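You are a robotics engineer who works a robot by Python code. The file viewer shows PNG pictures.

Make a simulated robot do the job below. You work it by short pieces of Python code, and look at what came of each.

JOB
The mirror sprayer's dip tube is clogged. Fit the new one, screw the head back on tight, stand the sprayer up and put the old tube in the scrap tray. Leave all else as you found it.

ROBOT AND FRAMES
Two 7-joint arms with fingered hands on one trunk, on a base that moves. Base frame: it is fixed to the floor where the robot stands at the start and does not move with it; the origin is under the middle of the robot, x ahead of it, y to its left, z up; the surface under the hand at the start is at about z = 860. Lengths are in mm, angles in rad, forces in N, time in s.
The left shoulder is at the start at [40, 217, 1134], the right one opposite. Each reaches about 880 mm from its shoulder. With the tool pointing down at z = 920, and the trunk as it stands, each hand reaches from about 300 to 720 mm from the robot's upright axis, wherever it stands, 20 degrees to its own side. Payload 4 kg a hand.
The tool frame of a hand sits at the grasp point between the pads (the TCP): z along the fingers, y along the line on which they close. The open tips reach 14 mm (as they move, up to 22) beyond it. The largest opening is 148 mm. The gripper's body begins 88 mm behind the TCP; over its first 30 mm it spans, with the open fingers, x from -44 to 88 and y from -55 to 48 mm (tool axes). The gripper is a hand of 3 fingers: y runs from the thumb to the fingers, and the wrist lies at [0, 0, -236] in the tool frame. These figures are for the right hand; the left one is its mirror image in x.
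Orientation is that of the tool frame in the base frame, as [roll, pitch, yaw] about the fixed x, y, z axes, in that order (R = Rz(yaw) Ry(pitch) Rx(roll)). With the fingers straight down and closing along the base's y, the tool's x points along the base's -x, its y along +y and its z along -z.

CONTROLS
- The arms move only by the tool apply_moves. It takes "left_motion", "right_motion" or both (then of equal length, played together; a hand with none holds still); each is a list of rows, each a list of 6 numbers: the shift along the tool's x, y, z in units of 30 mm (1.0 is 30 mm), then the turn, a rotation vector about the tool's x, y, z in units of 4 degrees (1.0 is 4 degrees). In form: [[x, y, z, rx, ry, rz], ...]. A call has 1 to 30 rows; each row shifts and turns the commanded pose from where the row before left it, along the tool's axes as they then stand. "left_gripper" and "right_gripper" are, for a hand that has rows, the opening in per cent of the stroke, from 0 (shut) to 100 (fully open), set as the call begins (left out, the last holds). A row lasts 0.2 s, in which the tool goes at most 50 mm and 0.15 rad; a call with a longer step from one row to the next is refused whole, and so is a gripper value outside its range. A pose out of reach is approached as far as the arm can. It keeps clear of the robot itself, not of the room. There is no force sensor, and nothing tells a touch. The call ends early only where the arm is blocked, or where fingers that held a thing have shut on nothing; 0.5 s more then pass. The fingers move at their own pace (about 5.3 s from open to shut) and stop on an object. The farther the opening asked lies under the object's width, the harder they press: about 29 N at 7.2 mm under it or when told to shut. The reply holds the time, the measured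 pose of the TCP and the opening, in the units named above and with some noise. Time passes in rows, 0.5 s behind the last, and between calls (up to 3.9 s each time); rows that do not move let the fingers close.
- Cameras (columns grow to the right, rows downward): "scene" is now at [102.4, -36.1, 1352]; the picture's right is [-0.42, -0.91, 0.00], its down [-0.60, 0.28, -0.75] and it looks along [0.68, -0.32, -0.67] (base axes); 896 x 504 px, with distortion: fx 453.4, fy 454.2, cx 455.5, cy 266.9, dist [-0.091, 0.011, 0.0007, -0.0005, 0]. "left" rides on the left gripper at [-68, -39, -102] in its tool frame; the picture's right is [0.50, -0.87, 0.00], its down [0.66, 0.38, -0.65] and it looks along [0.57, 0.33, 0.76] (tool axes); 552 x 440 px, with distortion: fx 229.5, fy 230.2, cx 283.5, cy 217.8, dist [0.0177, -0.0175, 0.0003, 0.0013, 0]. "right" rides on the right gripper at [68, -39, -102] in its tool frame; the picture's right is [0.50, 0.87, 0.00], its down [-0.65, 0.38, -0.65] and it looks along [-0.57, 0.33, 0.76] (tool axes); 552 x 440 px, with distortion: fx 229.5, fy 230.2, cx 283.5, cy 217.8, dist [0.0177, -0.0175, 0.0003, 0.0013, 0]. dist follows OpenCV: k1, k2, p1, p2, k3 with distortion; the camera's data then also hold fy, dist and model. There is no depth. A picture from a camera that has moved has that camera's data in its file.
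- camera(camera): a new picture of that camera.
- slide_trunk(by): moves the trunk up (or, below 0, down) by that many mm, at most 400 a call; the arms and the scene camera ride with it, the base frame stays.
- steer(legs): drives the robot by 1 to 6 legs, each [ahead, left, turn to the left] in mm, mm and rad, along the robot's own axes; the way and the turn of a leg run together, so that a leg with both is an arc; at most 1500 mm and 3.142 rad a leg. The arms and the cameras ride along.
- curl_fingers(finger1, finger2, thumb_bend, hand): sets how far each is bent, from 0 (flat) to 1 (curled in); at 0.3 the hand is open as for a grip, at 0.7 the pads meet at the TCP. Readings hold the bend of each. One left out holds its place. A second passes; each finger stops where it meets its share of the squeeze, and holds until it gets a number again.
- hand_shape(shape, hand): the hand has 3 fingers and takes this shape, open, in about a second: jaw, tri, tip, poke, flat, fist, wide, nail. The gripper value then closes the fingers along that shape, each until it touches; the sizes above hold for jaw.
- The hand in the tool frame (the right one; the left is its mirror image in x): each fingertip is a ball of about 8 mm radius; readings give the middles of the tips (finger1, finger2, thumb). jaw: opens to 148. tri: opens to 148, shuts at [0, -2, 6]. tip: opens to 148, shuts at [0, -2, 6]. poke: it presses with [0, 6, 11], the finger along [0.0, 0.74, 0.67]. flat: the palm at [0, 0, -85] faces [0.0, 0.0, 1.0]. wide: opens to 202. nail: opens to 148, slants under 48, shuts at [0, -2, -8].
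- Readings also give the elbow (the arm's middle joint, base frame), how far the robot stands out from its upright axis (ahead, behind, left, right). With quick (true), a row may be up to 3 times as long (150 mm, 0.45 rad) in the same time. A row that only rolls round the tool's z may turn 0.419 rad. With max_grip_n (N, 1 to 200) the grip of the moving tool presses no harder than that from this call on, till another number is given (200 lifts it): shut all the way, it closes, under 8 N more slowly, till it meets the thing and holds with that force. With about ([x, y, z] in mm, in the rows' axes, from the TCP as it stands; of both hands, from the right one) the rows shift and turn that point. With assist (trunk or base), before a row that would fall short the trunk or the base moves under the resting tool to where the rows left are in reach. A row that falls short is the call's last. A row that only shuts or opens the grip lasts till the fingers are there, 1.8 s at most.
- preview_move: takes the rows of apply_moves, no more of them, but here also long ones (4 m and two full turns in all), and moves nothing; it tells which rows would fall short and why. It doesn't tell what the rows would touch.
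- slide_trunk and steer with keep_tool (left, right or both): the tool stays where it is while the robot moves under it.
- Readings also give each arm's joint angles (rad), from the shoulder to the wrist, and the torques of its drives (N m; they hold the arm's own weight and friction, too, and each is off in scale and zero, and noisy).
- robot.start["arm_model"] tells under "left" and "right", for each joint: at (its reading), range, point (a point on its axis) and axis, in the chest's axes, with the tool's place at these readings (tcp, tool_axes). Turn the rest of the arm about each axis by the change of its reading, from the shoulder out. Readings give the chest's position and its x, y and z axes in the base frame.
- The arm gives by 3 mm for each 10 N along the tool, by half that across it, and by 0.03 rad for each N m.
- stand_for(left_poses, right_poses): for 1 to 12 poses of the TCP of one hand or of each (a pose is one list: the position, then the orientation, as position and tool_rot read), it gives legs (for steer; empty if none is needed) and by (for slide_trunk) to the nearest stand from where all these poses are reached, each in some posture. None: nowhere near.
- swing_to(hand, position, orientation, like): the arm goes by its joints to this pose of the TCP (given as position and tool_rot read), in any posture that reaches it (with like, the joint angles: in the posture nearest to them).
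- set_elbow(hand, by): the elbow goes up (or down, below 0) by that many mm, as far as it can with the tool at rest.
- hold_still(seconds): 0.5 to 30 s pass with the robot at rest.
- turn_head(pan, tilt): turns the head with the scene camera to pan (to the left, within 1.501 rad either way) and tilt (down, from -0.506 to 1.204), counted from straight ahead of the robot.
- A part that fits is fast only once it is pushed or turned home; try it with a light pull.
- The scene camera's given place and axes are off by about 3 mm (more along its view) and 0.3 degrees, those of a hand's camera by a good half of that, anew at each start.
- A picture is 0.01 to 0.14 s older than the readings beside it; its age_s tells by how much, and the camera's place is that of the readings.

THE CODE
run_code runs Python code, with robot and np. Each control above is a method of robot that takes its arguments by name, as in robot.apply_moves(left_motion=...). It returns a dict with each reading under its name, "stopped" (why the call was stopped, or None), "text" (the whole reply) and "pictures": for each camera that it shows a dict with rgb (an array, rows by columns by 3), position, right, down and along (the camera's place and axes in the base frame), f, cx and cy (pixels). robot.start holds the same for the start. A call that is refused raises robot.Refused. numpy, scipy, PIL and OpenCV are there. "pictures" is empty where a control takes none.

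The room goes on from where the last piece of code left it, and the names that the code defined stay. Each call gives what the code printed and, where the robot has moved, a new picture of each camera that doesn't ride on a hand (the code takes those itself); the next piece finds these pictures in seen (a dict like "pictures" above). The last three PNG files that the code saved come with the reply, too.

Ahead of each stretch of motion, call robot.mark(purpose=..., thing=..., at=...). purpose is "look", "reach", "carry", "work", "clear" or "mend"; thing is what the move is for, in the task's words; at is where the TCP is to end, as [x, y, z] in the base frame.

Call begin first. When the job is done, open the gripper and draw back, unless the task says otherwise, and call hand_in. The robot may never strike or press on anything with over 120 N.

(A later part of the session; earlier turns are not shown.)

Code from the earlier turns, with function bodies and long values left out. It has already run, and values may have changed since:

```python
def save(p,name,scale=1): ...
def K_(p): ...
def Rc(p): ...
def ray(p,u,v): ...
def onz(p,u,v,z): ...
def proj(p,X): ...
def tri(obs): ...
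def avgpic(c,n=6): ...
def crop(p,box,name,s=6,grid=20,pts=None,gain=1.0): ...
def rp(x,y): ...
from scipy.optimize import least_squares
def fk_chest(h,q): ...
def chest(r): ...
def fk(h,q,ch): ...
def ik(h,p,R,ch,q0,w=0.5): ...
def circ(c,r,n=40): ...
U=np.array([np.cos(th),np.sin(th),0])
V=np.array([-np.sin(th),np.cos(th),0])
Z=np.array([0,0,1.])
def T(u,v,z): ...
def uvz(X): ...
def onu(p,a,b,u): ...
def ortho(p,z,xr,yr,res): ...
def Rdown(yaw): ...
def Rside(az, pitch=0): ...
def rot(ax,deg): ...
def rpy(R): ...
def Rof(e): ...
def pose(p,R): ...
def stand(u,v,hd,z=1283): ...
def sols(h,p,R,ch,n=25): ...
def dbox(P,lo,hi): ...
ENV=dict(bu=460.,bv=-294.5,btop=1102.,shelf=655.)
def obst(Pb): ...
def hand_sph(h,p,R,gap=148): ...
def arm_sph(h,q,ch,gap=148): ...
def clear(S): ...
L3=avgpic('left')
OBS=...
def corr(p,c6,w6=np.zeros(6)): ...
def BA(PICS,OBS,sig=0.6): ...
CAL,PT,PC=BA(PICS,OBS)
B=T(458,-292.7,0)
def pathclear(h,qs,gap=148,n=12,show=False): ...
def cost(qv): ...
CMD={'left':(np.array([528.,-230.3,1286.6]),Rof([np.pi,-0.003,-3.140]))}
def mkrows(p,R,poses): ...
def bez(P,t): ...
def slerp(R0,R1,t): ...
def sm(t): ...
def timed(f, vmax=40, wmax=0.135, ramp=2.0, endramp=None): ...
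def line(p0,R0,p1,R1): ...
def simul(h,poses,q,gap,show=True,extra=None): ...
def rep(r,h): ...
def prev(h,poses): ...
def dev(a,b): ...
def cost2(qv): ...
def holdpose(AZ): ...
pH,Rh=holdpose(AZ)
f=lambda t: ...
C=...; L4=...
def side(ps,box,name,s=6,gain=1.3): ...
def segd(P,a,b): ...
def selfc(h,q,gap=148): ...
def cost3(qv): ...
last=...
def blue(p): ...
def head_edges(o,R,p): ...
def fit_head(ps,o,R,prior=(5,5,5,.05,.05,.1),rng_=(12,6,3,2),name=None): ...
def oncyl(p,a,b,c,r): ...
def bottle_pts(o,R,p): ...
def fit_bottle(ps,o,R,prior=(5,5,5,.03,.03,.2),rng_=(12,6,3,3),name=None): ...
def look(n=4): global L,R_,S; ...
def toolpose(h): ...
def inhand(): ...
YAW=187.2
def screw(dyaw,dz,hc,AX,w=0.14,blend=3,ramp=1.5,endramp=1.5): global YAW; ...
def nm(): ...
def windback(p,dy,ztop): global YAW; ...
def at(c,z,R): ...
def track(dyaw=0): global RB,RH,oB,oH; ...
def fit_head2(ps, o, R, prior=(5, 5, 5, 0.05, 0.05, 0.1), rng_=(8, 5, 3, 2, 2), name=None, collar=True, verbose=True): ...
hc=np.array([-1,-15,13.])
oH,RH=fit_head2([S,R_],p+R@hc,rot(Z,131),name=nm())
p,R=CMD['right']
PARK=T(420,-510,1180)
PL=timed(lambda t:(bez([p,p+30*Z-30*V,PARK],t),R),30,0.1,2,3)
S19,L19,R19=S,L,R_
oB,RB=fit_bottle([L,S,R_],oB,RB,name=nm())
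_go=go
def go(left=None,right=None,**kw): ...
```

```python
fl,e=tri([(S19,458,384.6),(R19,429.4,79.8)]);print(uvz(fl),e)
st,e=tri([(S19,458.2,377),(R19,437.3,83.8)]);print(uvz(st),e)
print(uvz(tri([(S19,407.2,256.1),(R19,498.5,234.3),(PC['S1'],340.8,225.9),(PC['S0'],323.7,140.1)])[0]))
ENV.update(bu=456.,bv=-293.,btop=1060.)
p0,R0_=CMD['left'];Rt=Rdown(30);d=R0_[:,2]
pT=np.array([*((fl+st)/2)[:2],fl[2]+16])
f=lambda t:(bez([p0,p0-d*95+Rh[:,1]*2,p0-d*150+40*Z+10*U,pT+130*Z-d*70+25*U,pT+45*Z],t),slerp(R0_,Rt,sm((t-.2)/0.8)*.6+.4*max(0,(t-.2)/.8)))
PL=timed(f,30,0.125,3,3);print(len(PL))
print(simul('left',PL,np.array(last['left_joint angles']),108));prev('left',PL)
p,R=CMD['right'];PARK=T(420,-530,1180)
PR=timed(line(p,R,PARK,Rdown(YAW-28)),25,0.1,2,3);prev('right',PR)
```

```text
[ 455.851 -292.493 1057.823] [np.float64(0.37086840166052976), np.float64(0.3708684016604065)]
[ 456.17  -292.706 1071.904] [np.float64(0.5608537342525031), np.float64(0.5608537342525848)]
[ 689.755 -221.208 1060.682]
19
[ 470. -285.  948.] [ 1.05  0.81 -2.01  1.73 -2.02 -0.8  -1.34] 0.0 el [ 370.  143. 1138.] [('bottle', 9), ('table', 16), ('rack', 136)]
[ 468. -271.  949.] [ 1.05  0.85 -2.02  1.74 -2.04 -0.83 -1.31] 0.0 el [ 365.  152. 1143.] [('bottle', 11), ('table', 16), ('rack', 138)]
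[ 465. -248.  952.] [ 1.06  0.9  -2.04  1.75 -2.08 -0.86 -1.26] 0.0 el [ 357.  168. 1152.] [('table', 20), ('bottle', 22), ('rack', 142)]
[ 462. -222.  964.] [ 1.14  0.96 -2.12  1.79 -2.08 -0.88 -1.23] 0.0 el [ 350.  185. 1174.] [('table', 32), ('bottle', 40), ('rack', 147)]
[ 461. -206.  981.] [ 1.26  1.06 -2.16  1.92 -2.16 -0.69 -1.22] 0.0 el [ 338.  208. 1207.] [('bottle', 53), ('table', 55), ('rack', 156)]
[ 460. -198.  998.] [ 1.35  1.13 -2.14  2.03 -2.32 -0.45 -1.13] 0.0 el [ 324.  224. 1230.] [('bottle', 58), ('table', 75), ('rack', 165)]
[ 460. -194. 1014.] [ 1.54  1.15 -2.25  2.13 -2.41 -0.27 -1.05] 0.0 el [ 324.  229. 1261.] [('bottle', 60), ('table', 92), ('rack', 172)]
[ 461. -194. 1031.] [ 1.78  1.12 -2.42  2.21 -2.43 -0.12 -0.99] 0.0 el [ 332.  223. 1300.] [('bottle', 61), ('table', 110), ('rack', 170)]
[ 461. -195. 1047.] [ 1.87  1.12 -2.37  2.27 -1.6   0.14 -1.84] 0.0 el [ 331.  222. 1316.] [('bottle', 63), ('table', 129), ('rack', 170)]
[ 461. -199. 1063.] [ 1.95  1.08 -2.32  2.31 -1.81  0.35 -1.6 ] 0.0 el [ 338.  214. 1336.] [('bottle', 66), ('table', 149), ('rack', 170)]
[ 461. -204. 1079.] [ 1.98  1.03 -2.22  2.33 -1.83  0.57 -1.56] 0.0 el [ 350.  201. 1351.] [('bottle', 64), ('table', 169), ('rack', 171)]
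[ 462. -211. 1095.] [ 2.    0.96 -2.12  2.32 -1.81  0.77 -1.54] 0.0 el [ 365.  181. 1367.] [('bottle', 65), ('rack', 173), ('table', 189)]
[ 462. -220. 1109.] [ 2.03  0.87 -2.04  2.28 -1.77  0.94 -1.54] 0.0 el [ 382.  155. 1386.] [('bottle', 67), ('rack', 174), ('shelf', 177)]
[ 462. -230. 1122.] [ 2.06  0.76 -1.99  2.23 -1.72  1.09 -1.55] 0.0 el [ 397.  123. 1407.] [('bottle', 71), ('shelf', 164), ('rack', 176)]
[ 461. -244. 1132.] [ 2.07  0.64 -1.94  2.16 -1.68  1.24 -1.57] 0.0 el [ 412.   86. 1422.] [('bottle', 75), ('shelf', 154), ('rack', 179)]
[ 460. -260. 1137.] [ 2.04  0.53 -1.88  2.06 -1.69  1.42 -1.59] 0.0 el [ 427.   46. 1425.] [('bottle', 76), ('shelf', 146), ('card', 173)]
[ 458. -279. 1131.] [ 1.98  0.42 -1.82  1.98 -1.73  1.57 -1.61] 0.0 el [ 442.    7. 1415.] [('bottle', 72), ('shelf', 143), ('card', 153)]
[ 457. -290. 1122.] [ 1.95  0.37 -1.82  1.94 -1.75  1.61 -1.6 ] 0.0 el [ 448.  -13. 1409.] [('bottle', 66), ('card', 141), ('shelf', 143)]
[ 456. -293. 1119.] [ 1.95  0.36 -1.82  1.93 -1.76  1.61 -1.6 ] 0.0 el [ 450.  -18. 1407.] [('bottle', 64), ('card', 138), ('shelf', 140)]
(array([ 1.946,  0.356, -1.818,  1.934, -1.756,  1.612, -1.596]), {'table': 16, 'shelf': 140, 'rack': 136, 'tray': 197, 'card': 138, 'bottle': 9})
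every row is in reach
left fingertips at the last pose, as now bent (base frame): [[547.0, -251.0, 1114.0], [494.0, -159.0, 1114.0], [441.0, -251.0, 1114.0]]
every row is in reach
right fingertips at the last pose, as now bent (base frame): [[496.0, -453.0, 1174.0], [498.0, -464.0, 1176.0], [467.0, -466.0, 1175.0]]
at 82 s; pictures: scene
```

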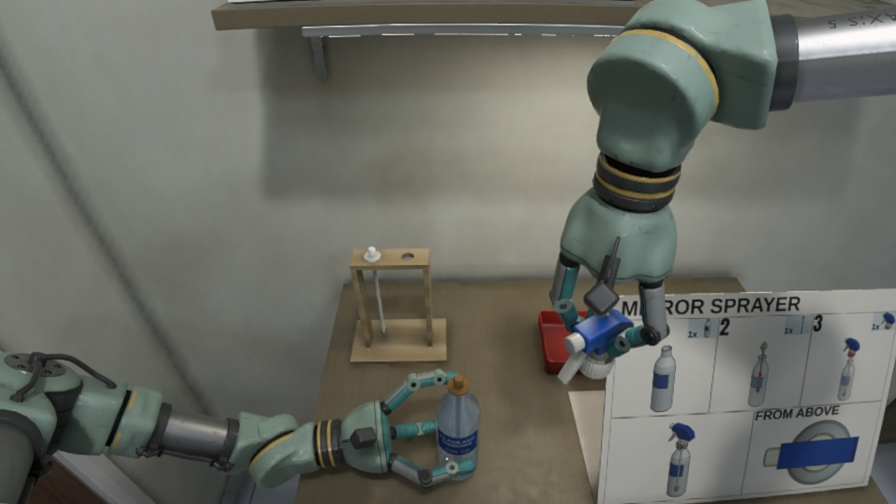

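```python
robot.mark(purpose='clear',thing='sprayer bottle',at=[float(x) for x in p0-d*62])
pb=p0-d*62+6*Z
go(left=timed(line(p0,R0_,pb,R0_),20,0.1,2,2),right=PR);YAW-=28
f=lambda t:(bez([pb,p0-d*130+50*Z+10*U,pT+110*Z-d*75+25*U,pT+40*Z],t),slerp(R0_,Rt,sm(t)*.5+.5*t))
PL=timed(f,30,0.125,2,3)
q,c=simul('left',PL,np.array(last['left_joint angles']),108,show=False);print(q,c)
assert c['bottle']>25
robot.mark(purpose='reach',thing='old dip tube',at=[float(x) for x in pT])
go(left=PL,lg=22)
look();S20,L20,R20=S,L,R_
crop(L,(220,110,350,240),nm(),8,grid=5,gain=1.3,pts=proj(L,np.vstack([circ(fl,13),circ(st,6,20)])))
crop(L,(0,0,552,440),nm(),2,grid=0,gain=1.3)
```

```text
left t 84.2 stop None pos [ 488.3 -156.5  954.4] err [-1.3 -0.3  0.4] [-1. -5. -0.] gap 108.0
   q [1.073, 0.953, -2.066, 1.784, -2.1, -0.885, -1.25] tq [11.37, 4.67, 4.33, 3.69, 0.13, -0.47, -0.11] tips [[-54.3, 30.6, 5.9], [53.0, 30.8, 6.2], [-0.5, -61.3, 6.5]] el [ 347.  182. 1160.] chz 1282.5
right t 84.2 stop None pos [ 493.7 -459.6 1180.5] err [-1.6  0.8  0.5] [  1.  -5. -10.] gap 24.0
   q [2.295, 0.7, -2.089, 2.04, -1.567, 1.592, -2.728] tq [14.76, -3.85, 5.06, -2.87, 0.11, 0.21, -0.04] tips [[5.1, 3.2, 6.7], [-5.7, 3.0, 3.6], [0.6, -29.6, 4.9]] el [ 241. -742. 1470.] chz 1282.5
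["left joints allow a turn about the tool's z of: [2.269, -4.363]", "right joints allow a turn about the tool's z of: [5.76, -0.175]"]
[ 1.968  0.347 -1.863  1.938 -1.724  1.556 -1.581] {'table': 27, 'shelf': 142, 'rack': 148, 'tray': 257, 'card': 137, 'bottle': 40}
left t 88.4 stop None pos [ 494.6 -221.5 1116.6] err [-0.4 -1.2  2.8] [ 2. -2.  3.] gap 32.6
   q [2.239, 0.227, -2.199, 1.958, -1.356, 1.157, -1.574] tq [16.17, 2.37, 3.97, -1.17, -0.04, 0.22, -0.12] tips [[-21.3, 11.2, 6.6], [21.1, 12.0, 5.9], [0.1, -23.9, 5.8]] el [ 406.  -54. 1497.] chz 1283.7
["left joints allow a turn about the tool's z of: [1.396, -4.887]"]
at 88 s; pictures: scene, p031.png, p032.png
```

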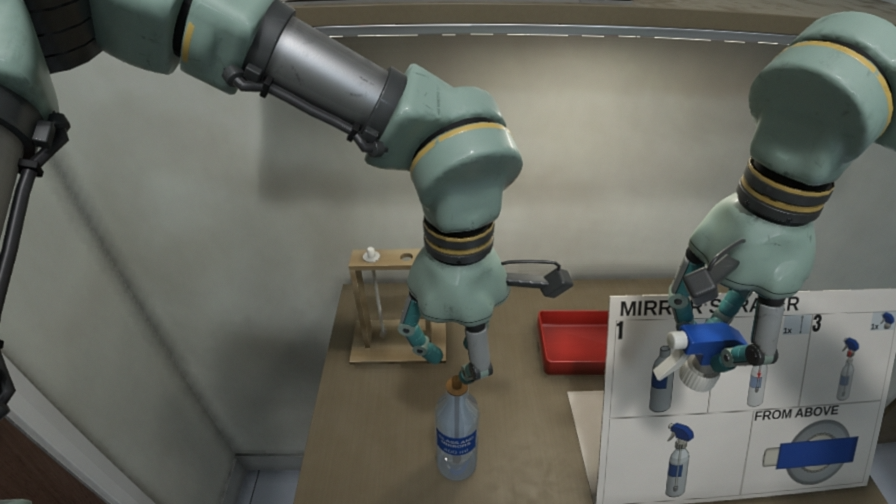

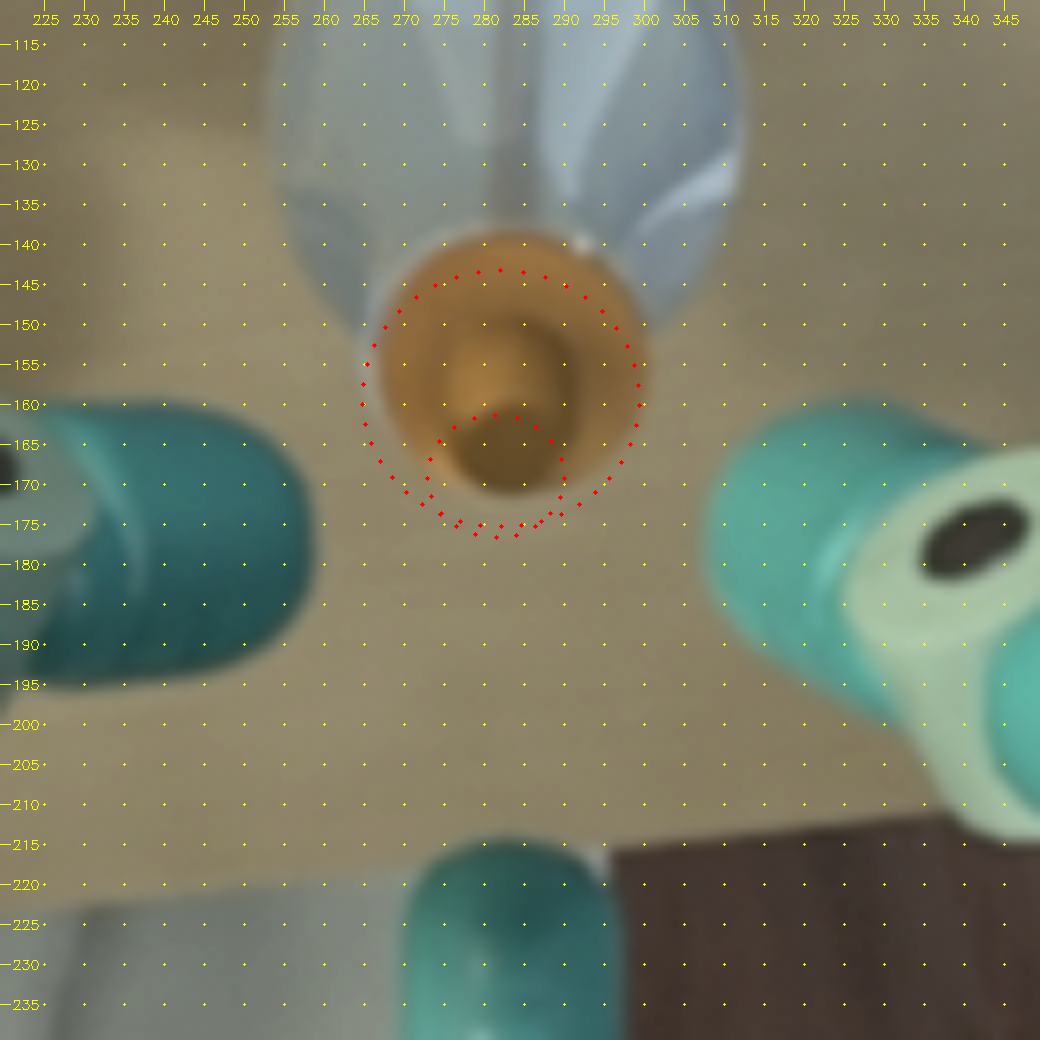

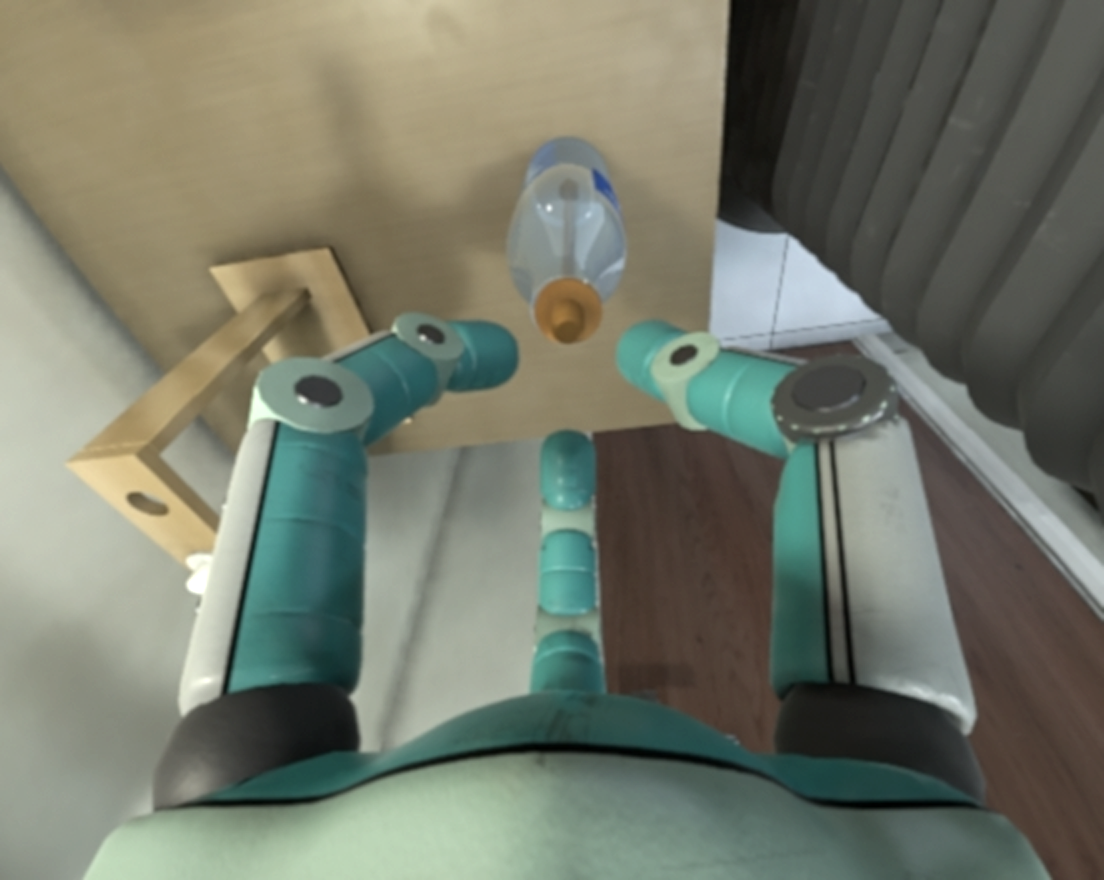

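```python
def tips(h):
    p,R=toolpose(h);return np.array(last[h+'_fingertips'])@R.T+p
def ballout(pc,c,r=8.3):
    d=c-pc['position'];d/=np.linalg.norm(d);a=np.cross(d,[0.3,0.1,1]);a/=np.linalg.norm(a);b=np.cross(d,a)
    return np.array([c+r*(a*np.cos(t)+b*np.sin(t)) for t in np.linspace(0,6.28,24)])
crop(L,(220,130,350,250),nm(),8,grid=5,gain=1.3,pts=proj(L,np.vstack([ballout(L,t) for t in tips('left')])))
crop(S,(400,320,510,410),nm(),10,grid=5,gain=1.5,pts=proj(S,np.vstack([ballout(S,t) for t in tips('left')]+[circ(fl,13)])))
crop(L,(20,110,200,310),nm(),5,grid=10,gain=1.2,pts=proj(L,list(PT.values())))
p,R=toolpose('left');print(uvz(onz(L,283.7,154.3,1058)),uvz(p))
```

```text
[ 453.979 -297.022 1058.   ] [ 455.405 -293.765 1116.6  ]
at 88 s; pictures: p033.png, p034.png, p035.png
```

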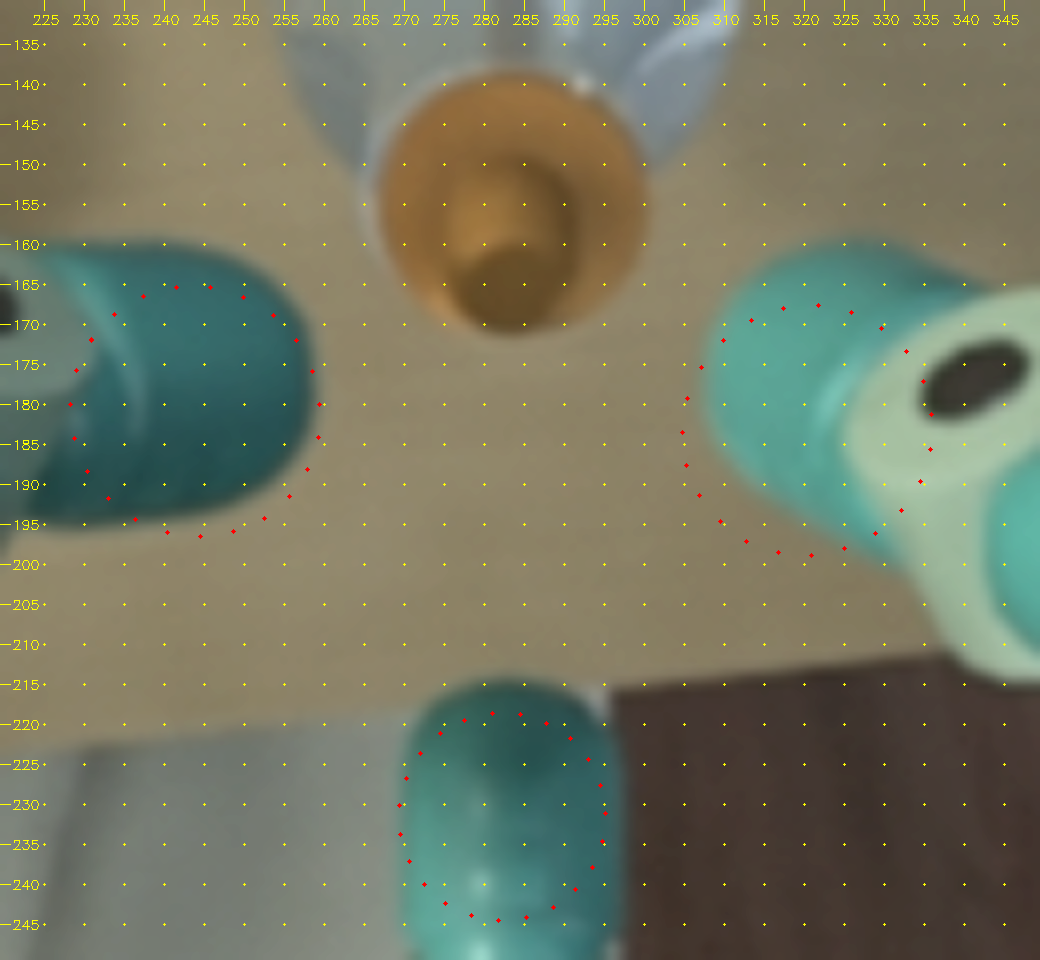

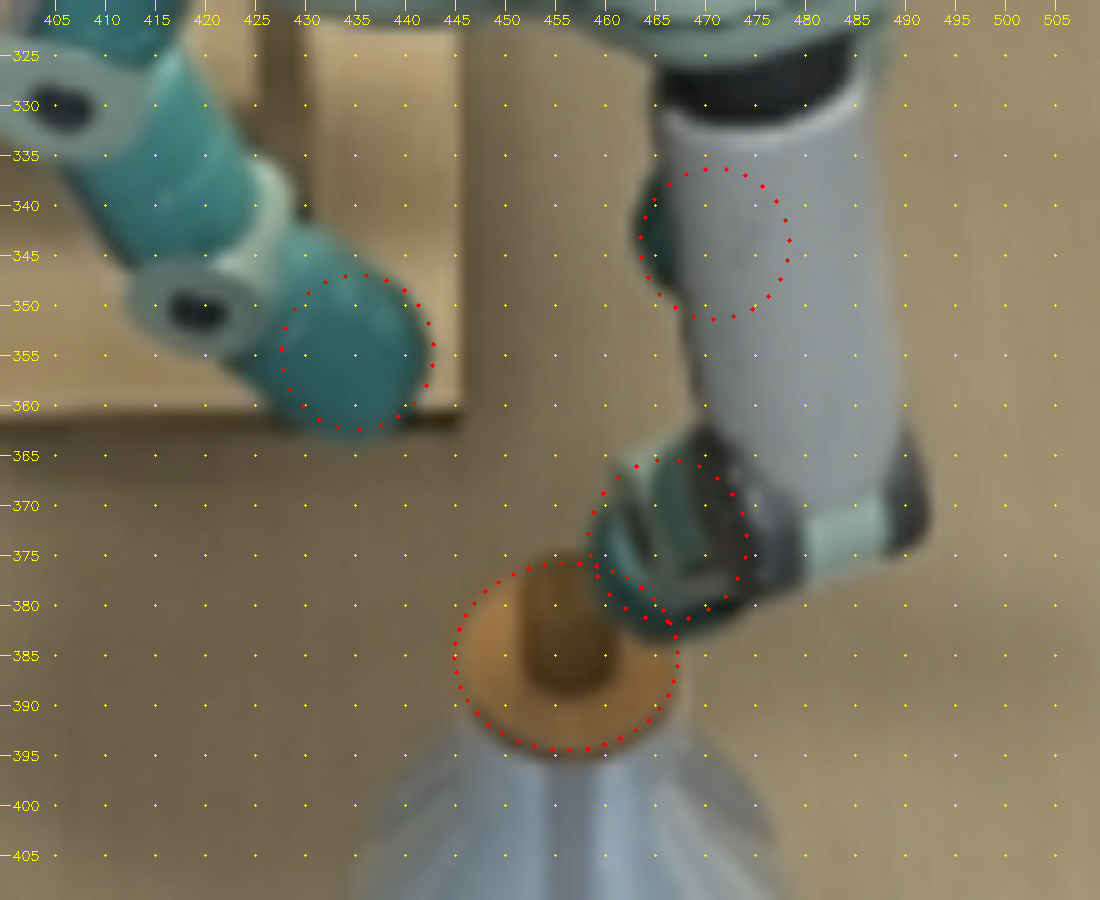

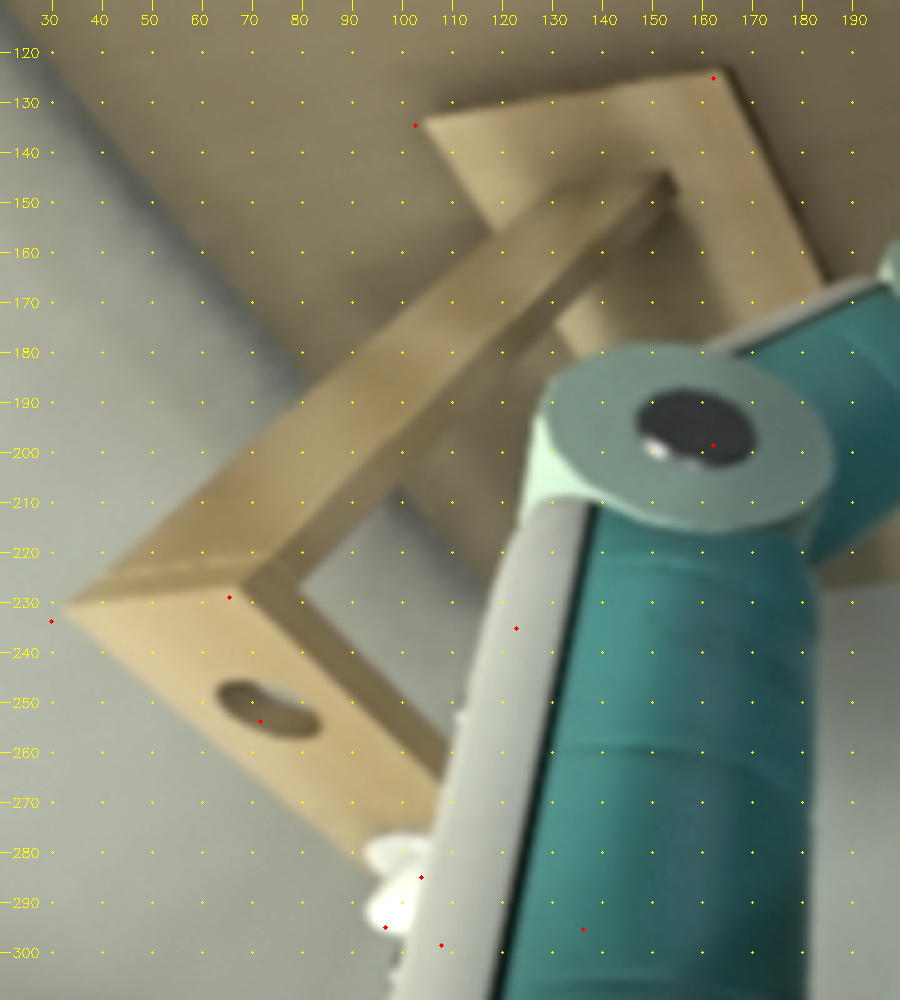

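```python
Lraw20=avgpic('left')
tp=tips('left')-1.0*Z
cal_obs=[(Lraw20,tp[0],(242.5,177),1.2),(Lraw20,tp[2],(323.5,176),1.2),(Lraw20,tp[1],(283.5,228),1.2),(Lraw20,fl,(283.7,154.3),1),(Lraw20,PT['hole'],(73.3,251.3),1),(Lraw20,PT['topNR'],(67.5,226.5),1),(Lraw20,PT['topFR'],(31.5,231),1),(Lraw20,PT['baseFR'],(103.8,133.3),1),(Lraw20,PT['baseNR'],(164.3,122.8),1)]
cal_obs+=[(L3,PT[k],OBS[k]['L3'],2) for k in OBS if 'L3' in OBS[k]]
def fitcal(obs):
    f=lambda x:np.concatenate([(proj(corr(p,x),X)[0]-uv)/s for p,X,uv,s in obs]+[x/[2,2,3,4,4,4]])
    s=least_squares(f,np.zeros(6));print(s.x,s.fun.round(1));return s.x
CAL['left']=fitcal(cal_obs)
L=C(Lraw20,'left');print(uvz(onz(L,283.7,154.3,1058)),uvz(tri([(L,283.7,154.3),(S,456.2,385)])[0]))
oB,RB=fit_bottle([C(L4,'left')],B+860*Z,np.eye(3))
```

```text
[-0.257  1.618 -0.132  0.395 -5.047 -0.476] [ 2.6 -1.3 -1.8  1.3 -0.  -1.3 -0.6  2.5 -0.4  0.5 -0.7  0.1 -0.2  0.6 -0.1  0.3 -1.3  1.2  0.8 -0.7  0.7 -0.5  0.4 -0.2  0.3 -0.   0.3 -0.3  0.2 -0.4  0.4
 -0.1  0.3 -0.8  0.3 -0.6  0.  -0.6  0.1 -0.7  0.6 -2.2  0.6 -1.6  0.1 -0.4 -0.4  0.2 -0.1  0.8 -0.   0.1 -1.3 -0.1]
[ 455.108 -294.468 1058.   ] [ 455.702 -293.23  1057.037]
bottle foot [ 457.4 -291.6  863.2] top [ 454.2 -280.1 1076.9] tilt [-0.85  3.06] yaw -0.1 n [130] med 0.3
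at 88 s; pictures: none, as the robot has not moved
```

```python
fl=T(455.7,-293.2,1057.4)
p,R=CMD['left'];pg=p+T(0.3,0.4,-42.3)
go(left=timed(line(p,R,pg,R),12,0.1,1,3),lg=17)
look()
crop(L,(220,130,350,250),nm(),8,grid=5,gain=1.3,pts=proj(L,np.vstack([circ(fl,13),tips('left')])))
crop(S,(400,335,510,425),nm(),10,grid=5,gain=1.5,pts=proj(S,np.vstack([ballout(S,t) for t in tips('left')]+[circ(fl,13)])))
print(uvz(toolpose('left')[0]))
```

```text
left t 90.1 stop None pos [ 495.3 -220.1 1072.6] err [ 0.  -0.3  1.1] [ 3. -1.  3.] gap 25.4
   q [2.169, 0.201, -2.253, 1.977, -1.421, 1.059, -1.484] tq [16.03, 1.01, 4.14, -1.43, -0.02, 0.14, -0.04] tips [[-17.8, 10.4, 5.7], [17.7, 10.8, 6.0], [0.5, -20.3, 6.0]] el [ 420.  -65. 1471.] chz 1283.8
["left joints allow a turn about the tool's z of: [1.396, -4.712]"]
[ 456.309 -292.487 1072.6  ]
at 90 s; pictures: scene, p036.png, p037.png
```

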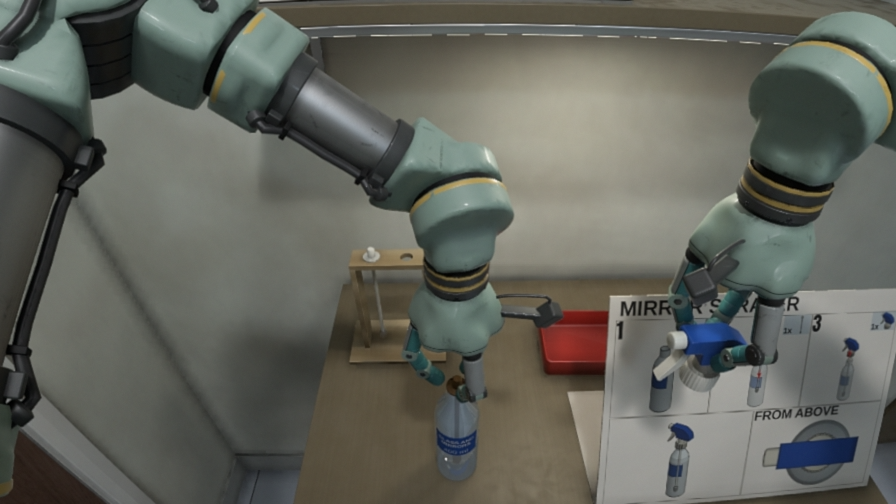

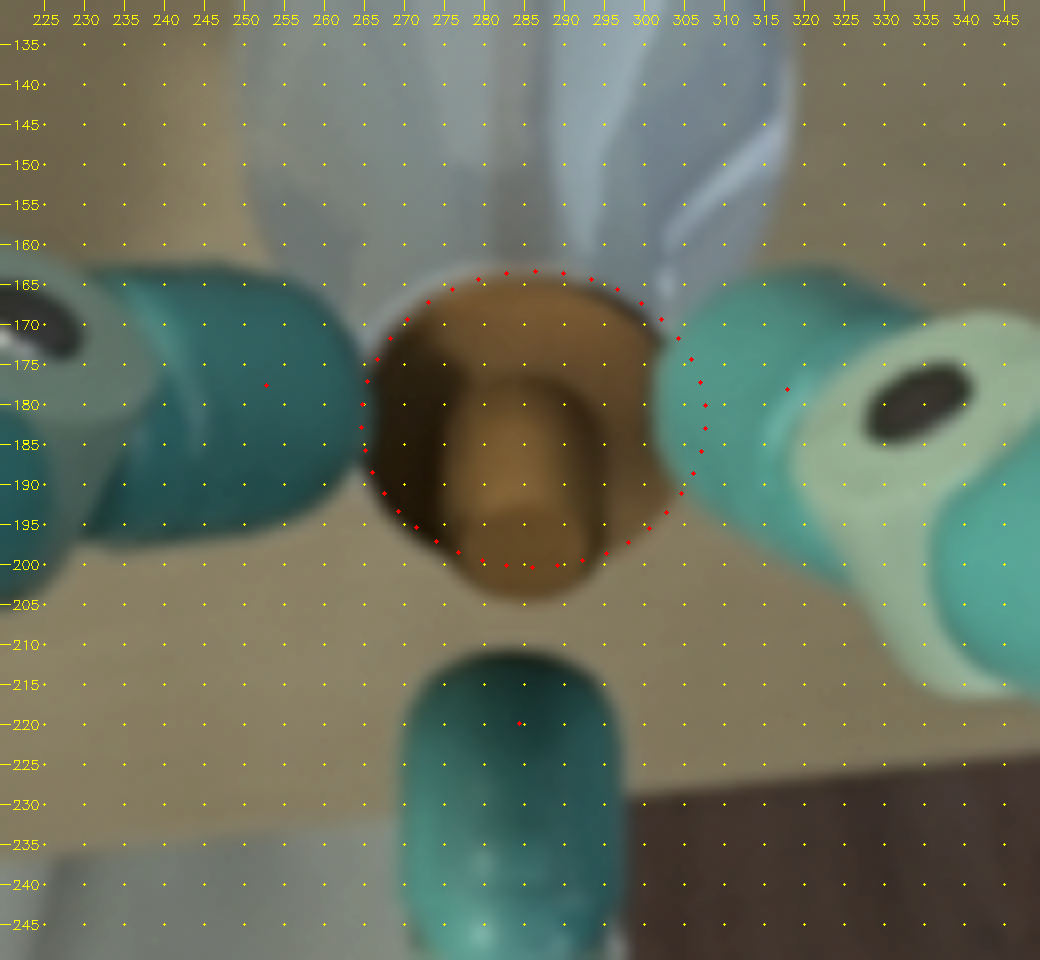

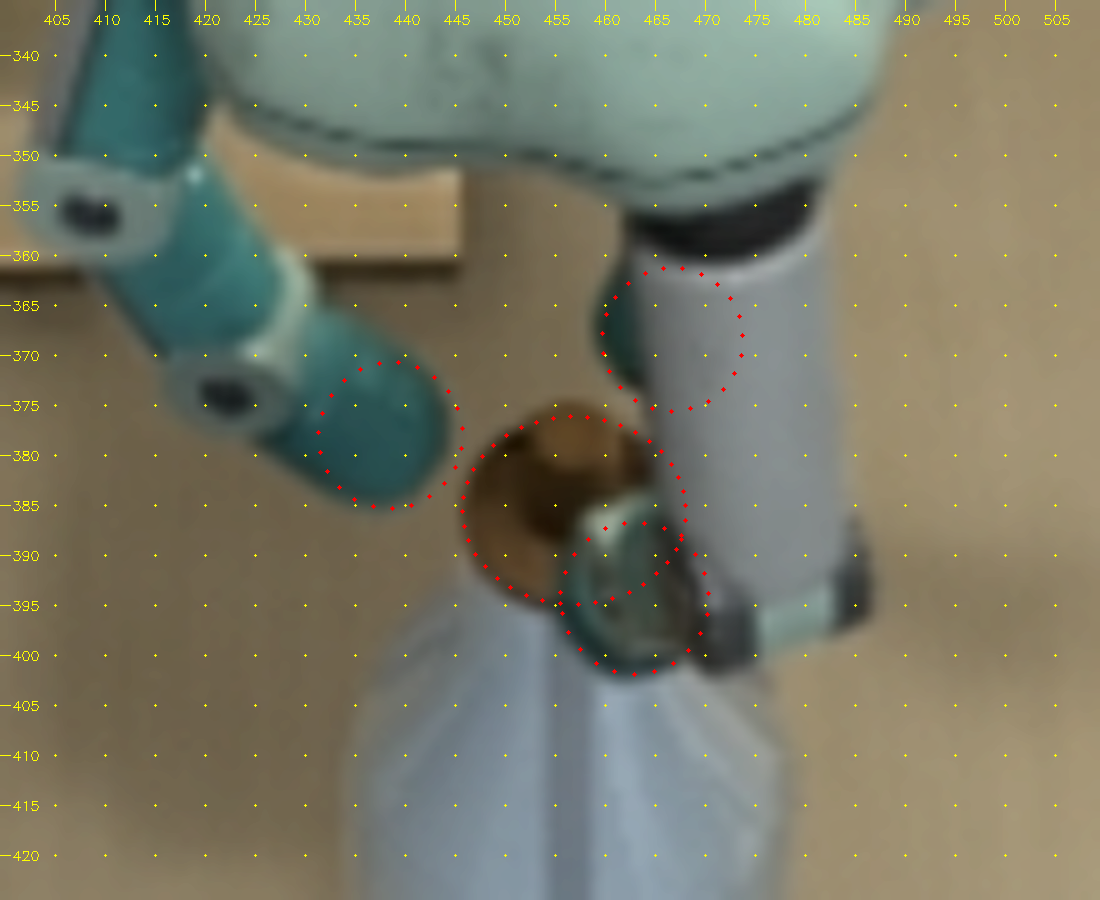

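```python
p,R=CMD['left'];pg=p+T(-0.6,-1.2,0)
go(left=[(pg,R)]*7,lg=0,max_grip_n=12)
look();S21,L21=S,L
crop(L,(220,70,350,250),nm(),6,grid=5,gain=1.5,pts=proj(L,np.vstack([circ(fl,13),tips('left')])))
crop(S,(400,335,510,490),nm(),7,grid=5,gain=1.5)
print(uvz(toolpose('left')[0]),last['left_bend'])
```

```text
left t 91.6 stop None pos [ 495.  -220.1 1073.6] err [0.2 1.  2.1] [ 2. -2.  3.] gap 8.6
   q [2.169, 0.199, -2.251, 1.977, -1.422, 1.058, -1.478] tq [16.7, 1.05, 4.21, -0.83, 0.08, 0.19, -0.01] tips [[-8.9, 4.7, 4.9], [11.1, 6.0, 6.0], [-0.2, -9.7, 4.8]] el [ 421.  -63. 1471.] chz 1283.8
["left joints allow a turn about the tool's z of: [1.396, -4.712]"]
[ 456.012 -292.442 1073.6  ] [0.69, 0.68, 0.68]
at 92 s; pictures: scene, p038.png, p039.png
```

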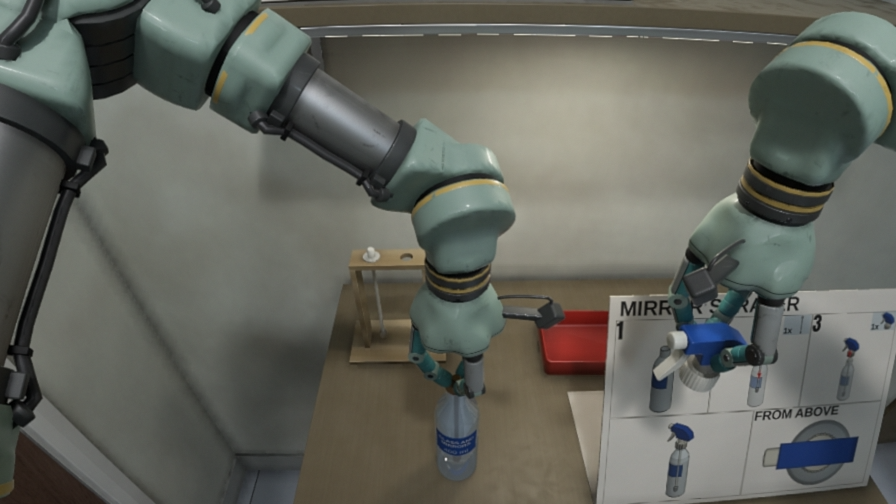

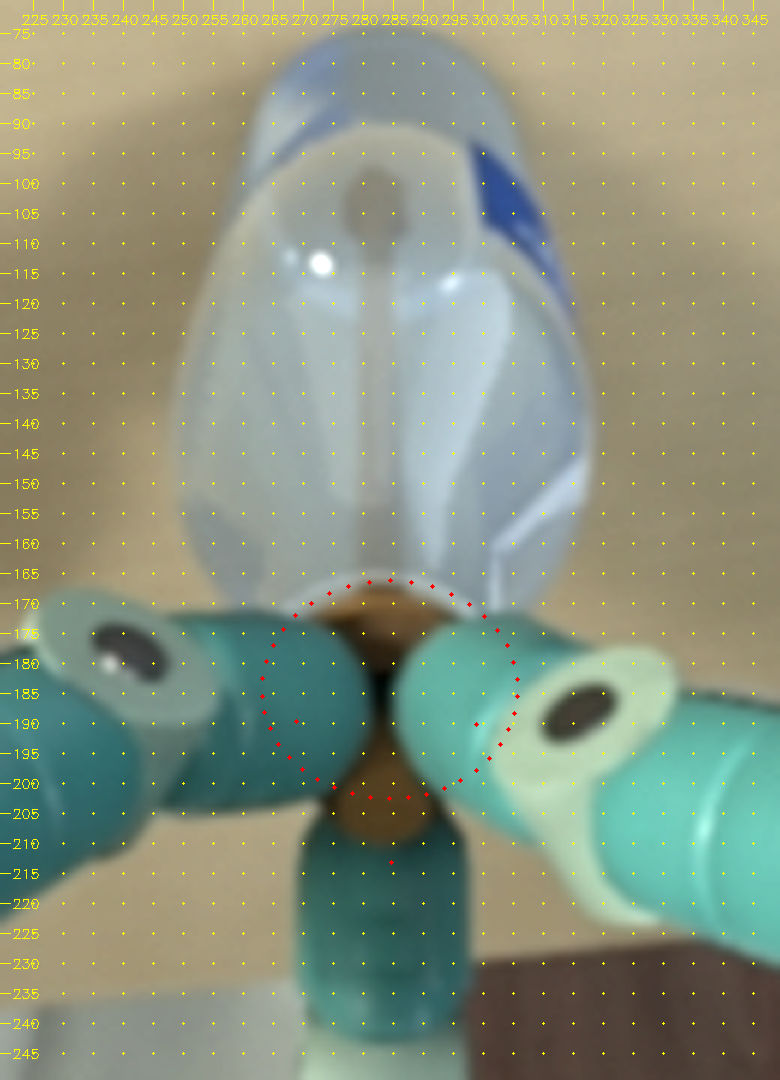

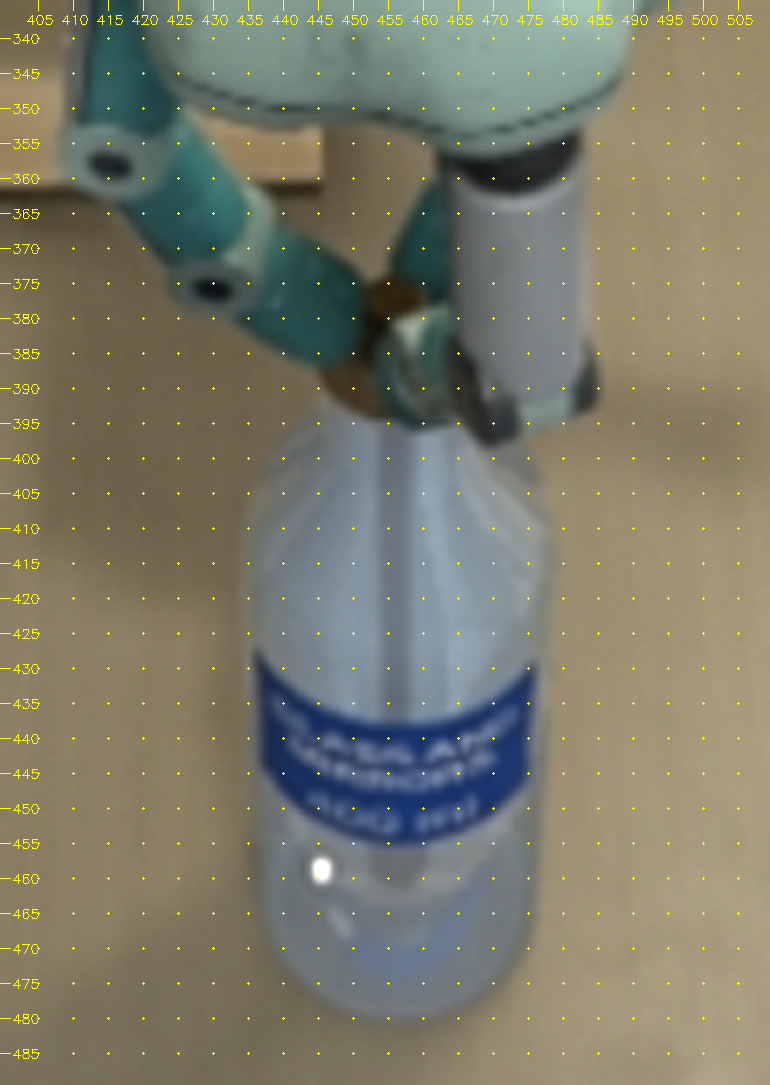

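```python
HOLE=T(689.8,-221.2,1060.6)
robot.mark(purpose='carry',thing='old dip tube',at=[float(x) for x in HOLE+18*Z])
p,R=CMD['left']
go(left=timed(line(p,R,p+12*Z,R),6,0.1,2,0.5))
look()
side([L21,L],(220,60,350,250),nm(),5,gain=1.5)
side([S21,S],(400,335,510,490),nm(),7,gain=1.5)
```

```text
left t 92.8 stop None pos [ 495.  -221.6 1085.7] err [ 0.2 -0.5  2.2] [ 1. -0.  3.] gap 8.5
   q [2.189, 0.206, -2.238, 1.974, -1.401, 1.084, -1.506] tq [16.91, 1.97, 4.66, -1.69, 0.15, 0.31, -0.13] tips [[-8.9, 4.7, 4.9], [11.1, 6.0, 6.0], [-0.2, -9.7, 4.8]] el [ 420.  -61. 1477.] chz 1283.8
["left joints allow a turn about the tool's z of: [1.396, -4.712]"]
at 93 s; pictures: scene, p040.png, p041.png
```

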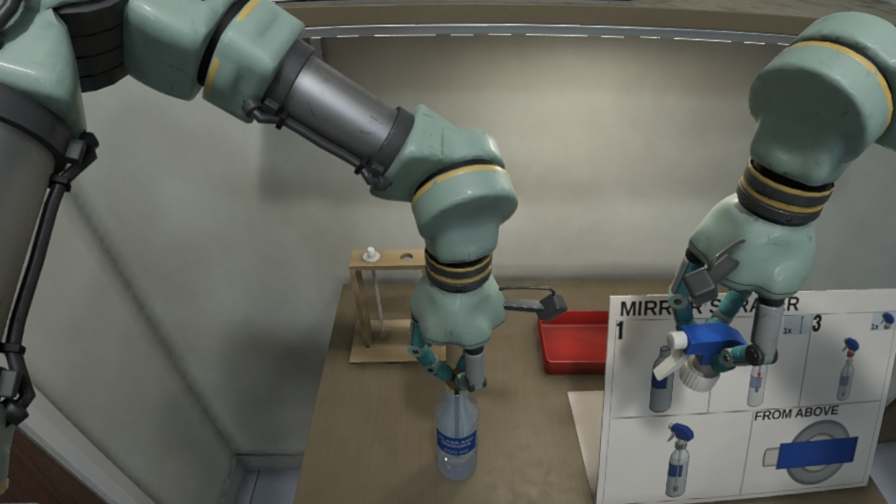

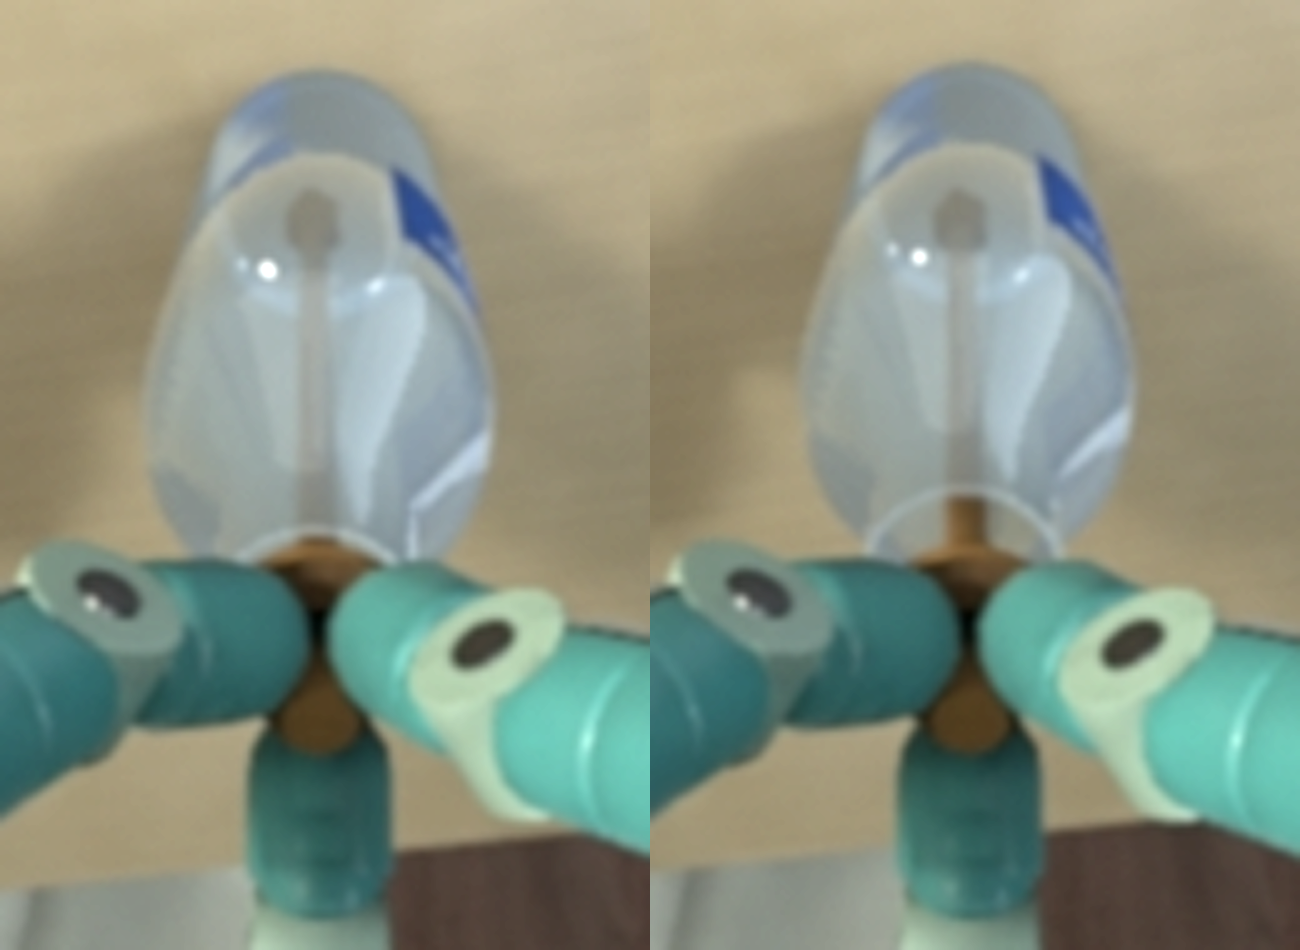

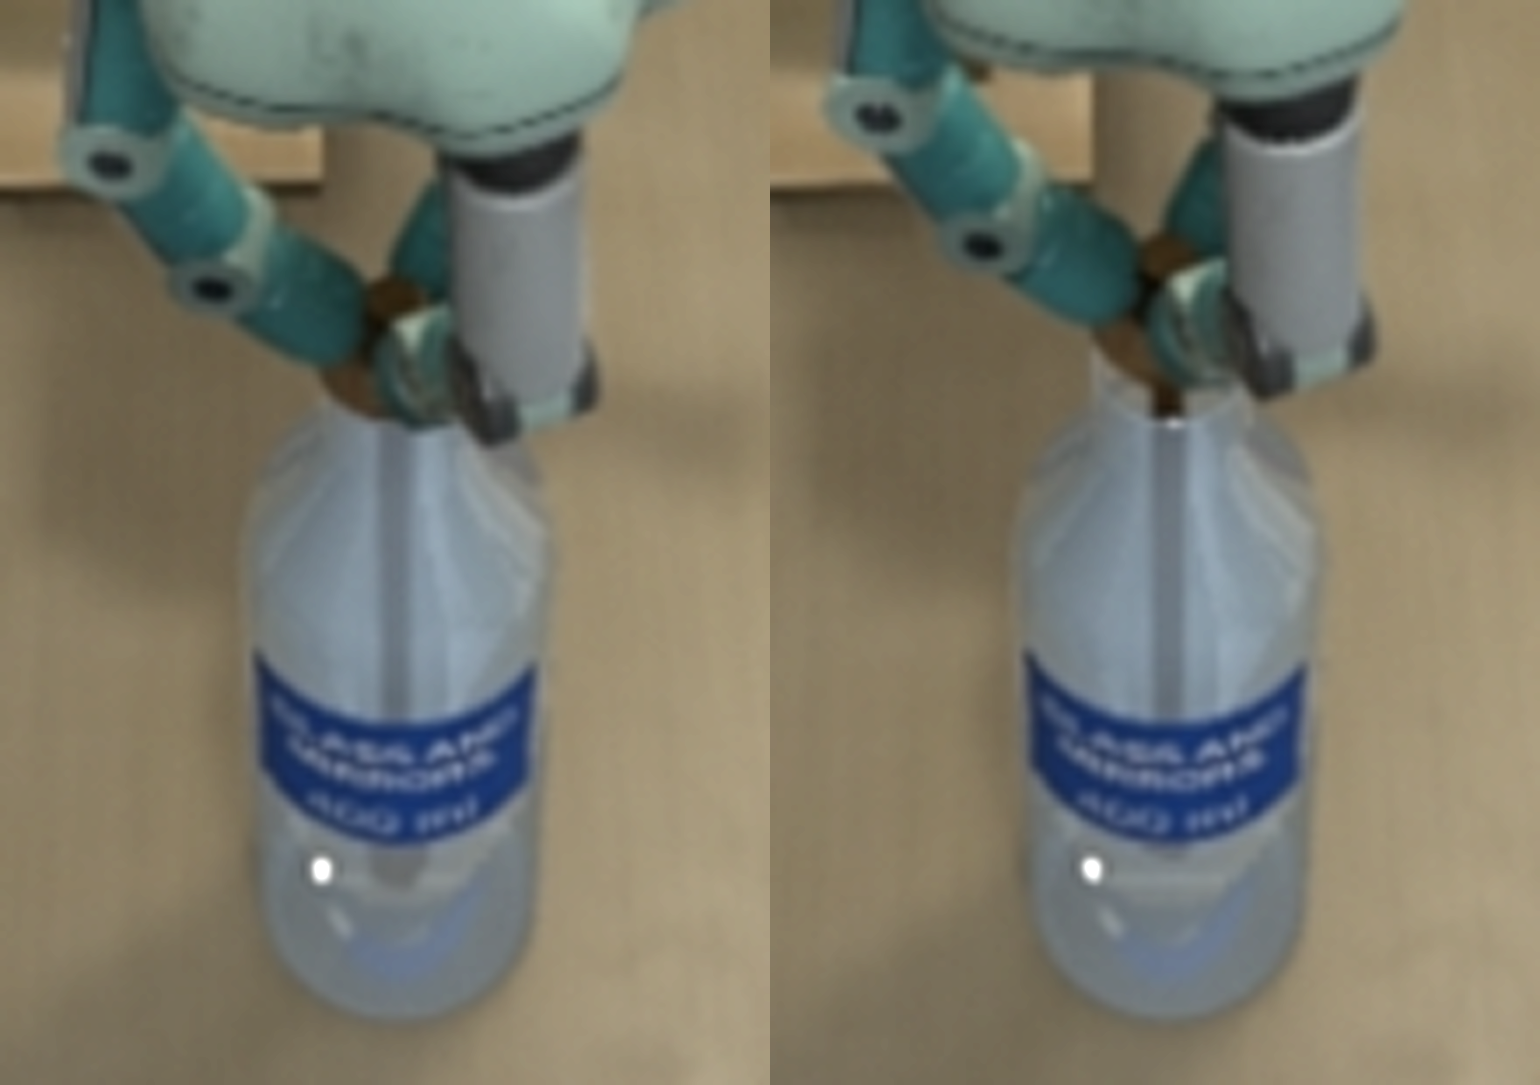

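```python
def intool(pc,h,a,b,z):
    p,R=toolpose(h);o=R.T@(pc['position']-p);d=R.T@ray(pc,a,b);return o+d*(z-o[2])/d[2]
w=intool(L,'left',282,104.5,195);print(w,uvz(toolpose('left')[1]@w))
p,R=CMD['left'];off=R@np.array([w[0],w[1],0])
PL=timed(line(p,R,p+200*Z-0.7*off,R),22,0.1,2,3)
go(left=PL)
look();S22,L22=S,L
crop(L,(230,50,340,220),nm(),6,grid=5,gain=1.3)
crop(S,(410,215,510,430),nm(),5,grid=5,gain=1.4)
```

```text
[ -0.503   3.108 195.   ] [   3.113    0.892 -194.999]
left t 95.8 stop None pos [ 493.1 -222.3 1283.5] err [ 0.3 -0.4 -0. ] [ 2. -2.  3.] gap 8.5
   q [2.503, 0.251, -2.093, 1.71, -1.162, 1.593, -1.988] tq [13.91, 0.95, 3.43, -3.49, 0.03, 0.28, -0.1] tips [[-8.9, 4.7, 4.9], [11.1, 6.0, 6.0], [-0.2, -9.7, 4.8]] el [ 340.  -36. 1567.] chz 1283.7
["left joints allow a turn about the tool's z of: [1.047, -5.236]"]
at 96 s; pictures: scene, p042.png, p043.png
```

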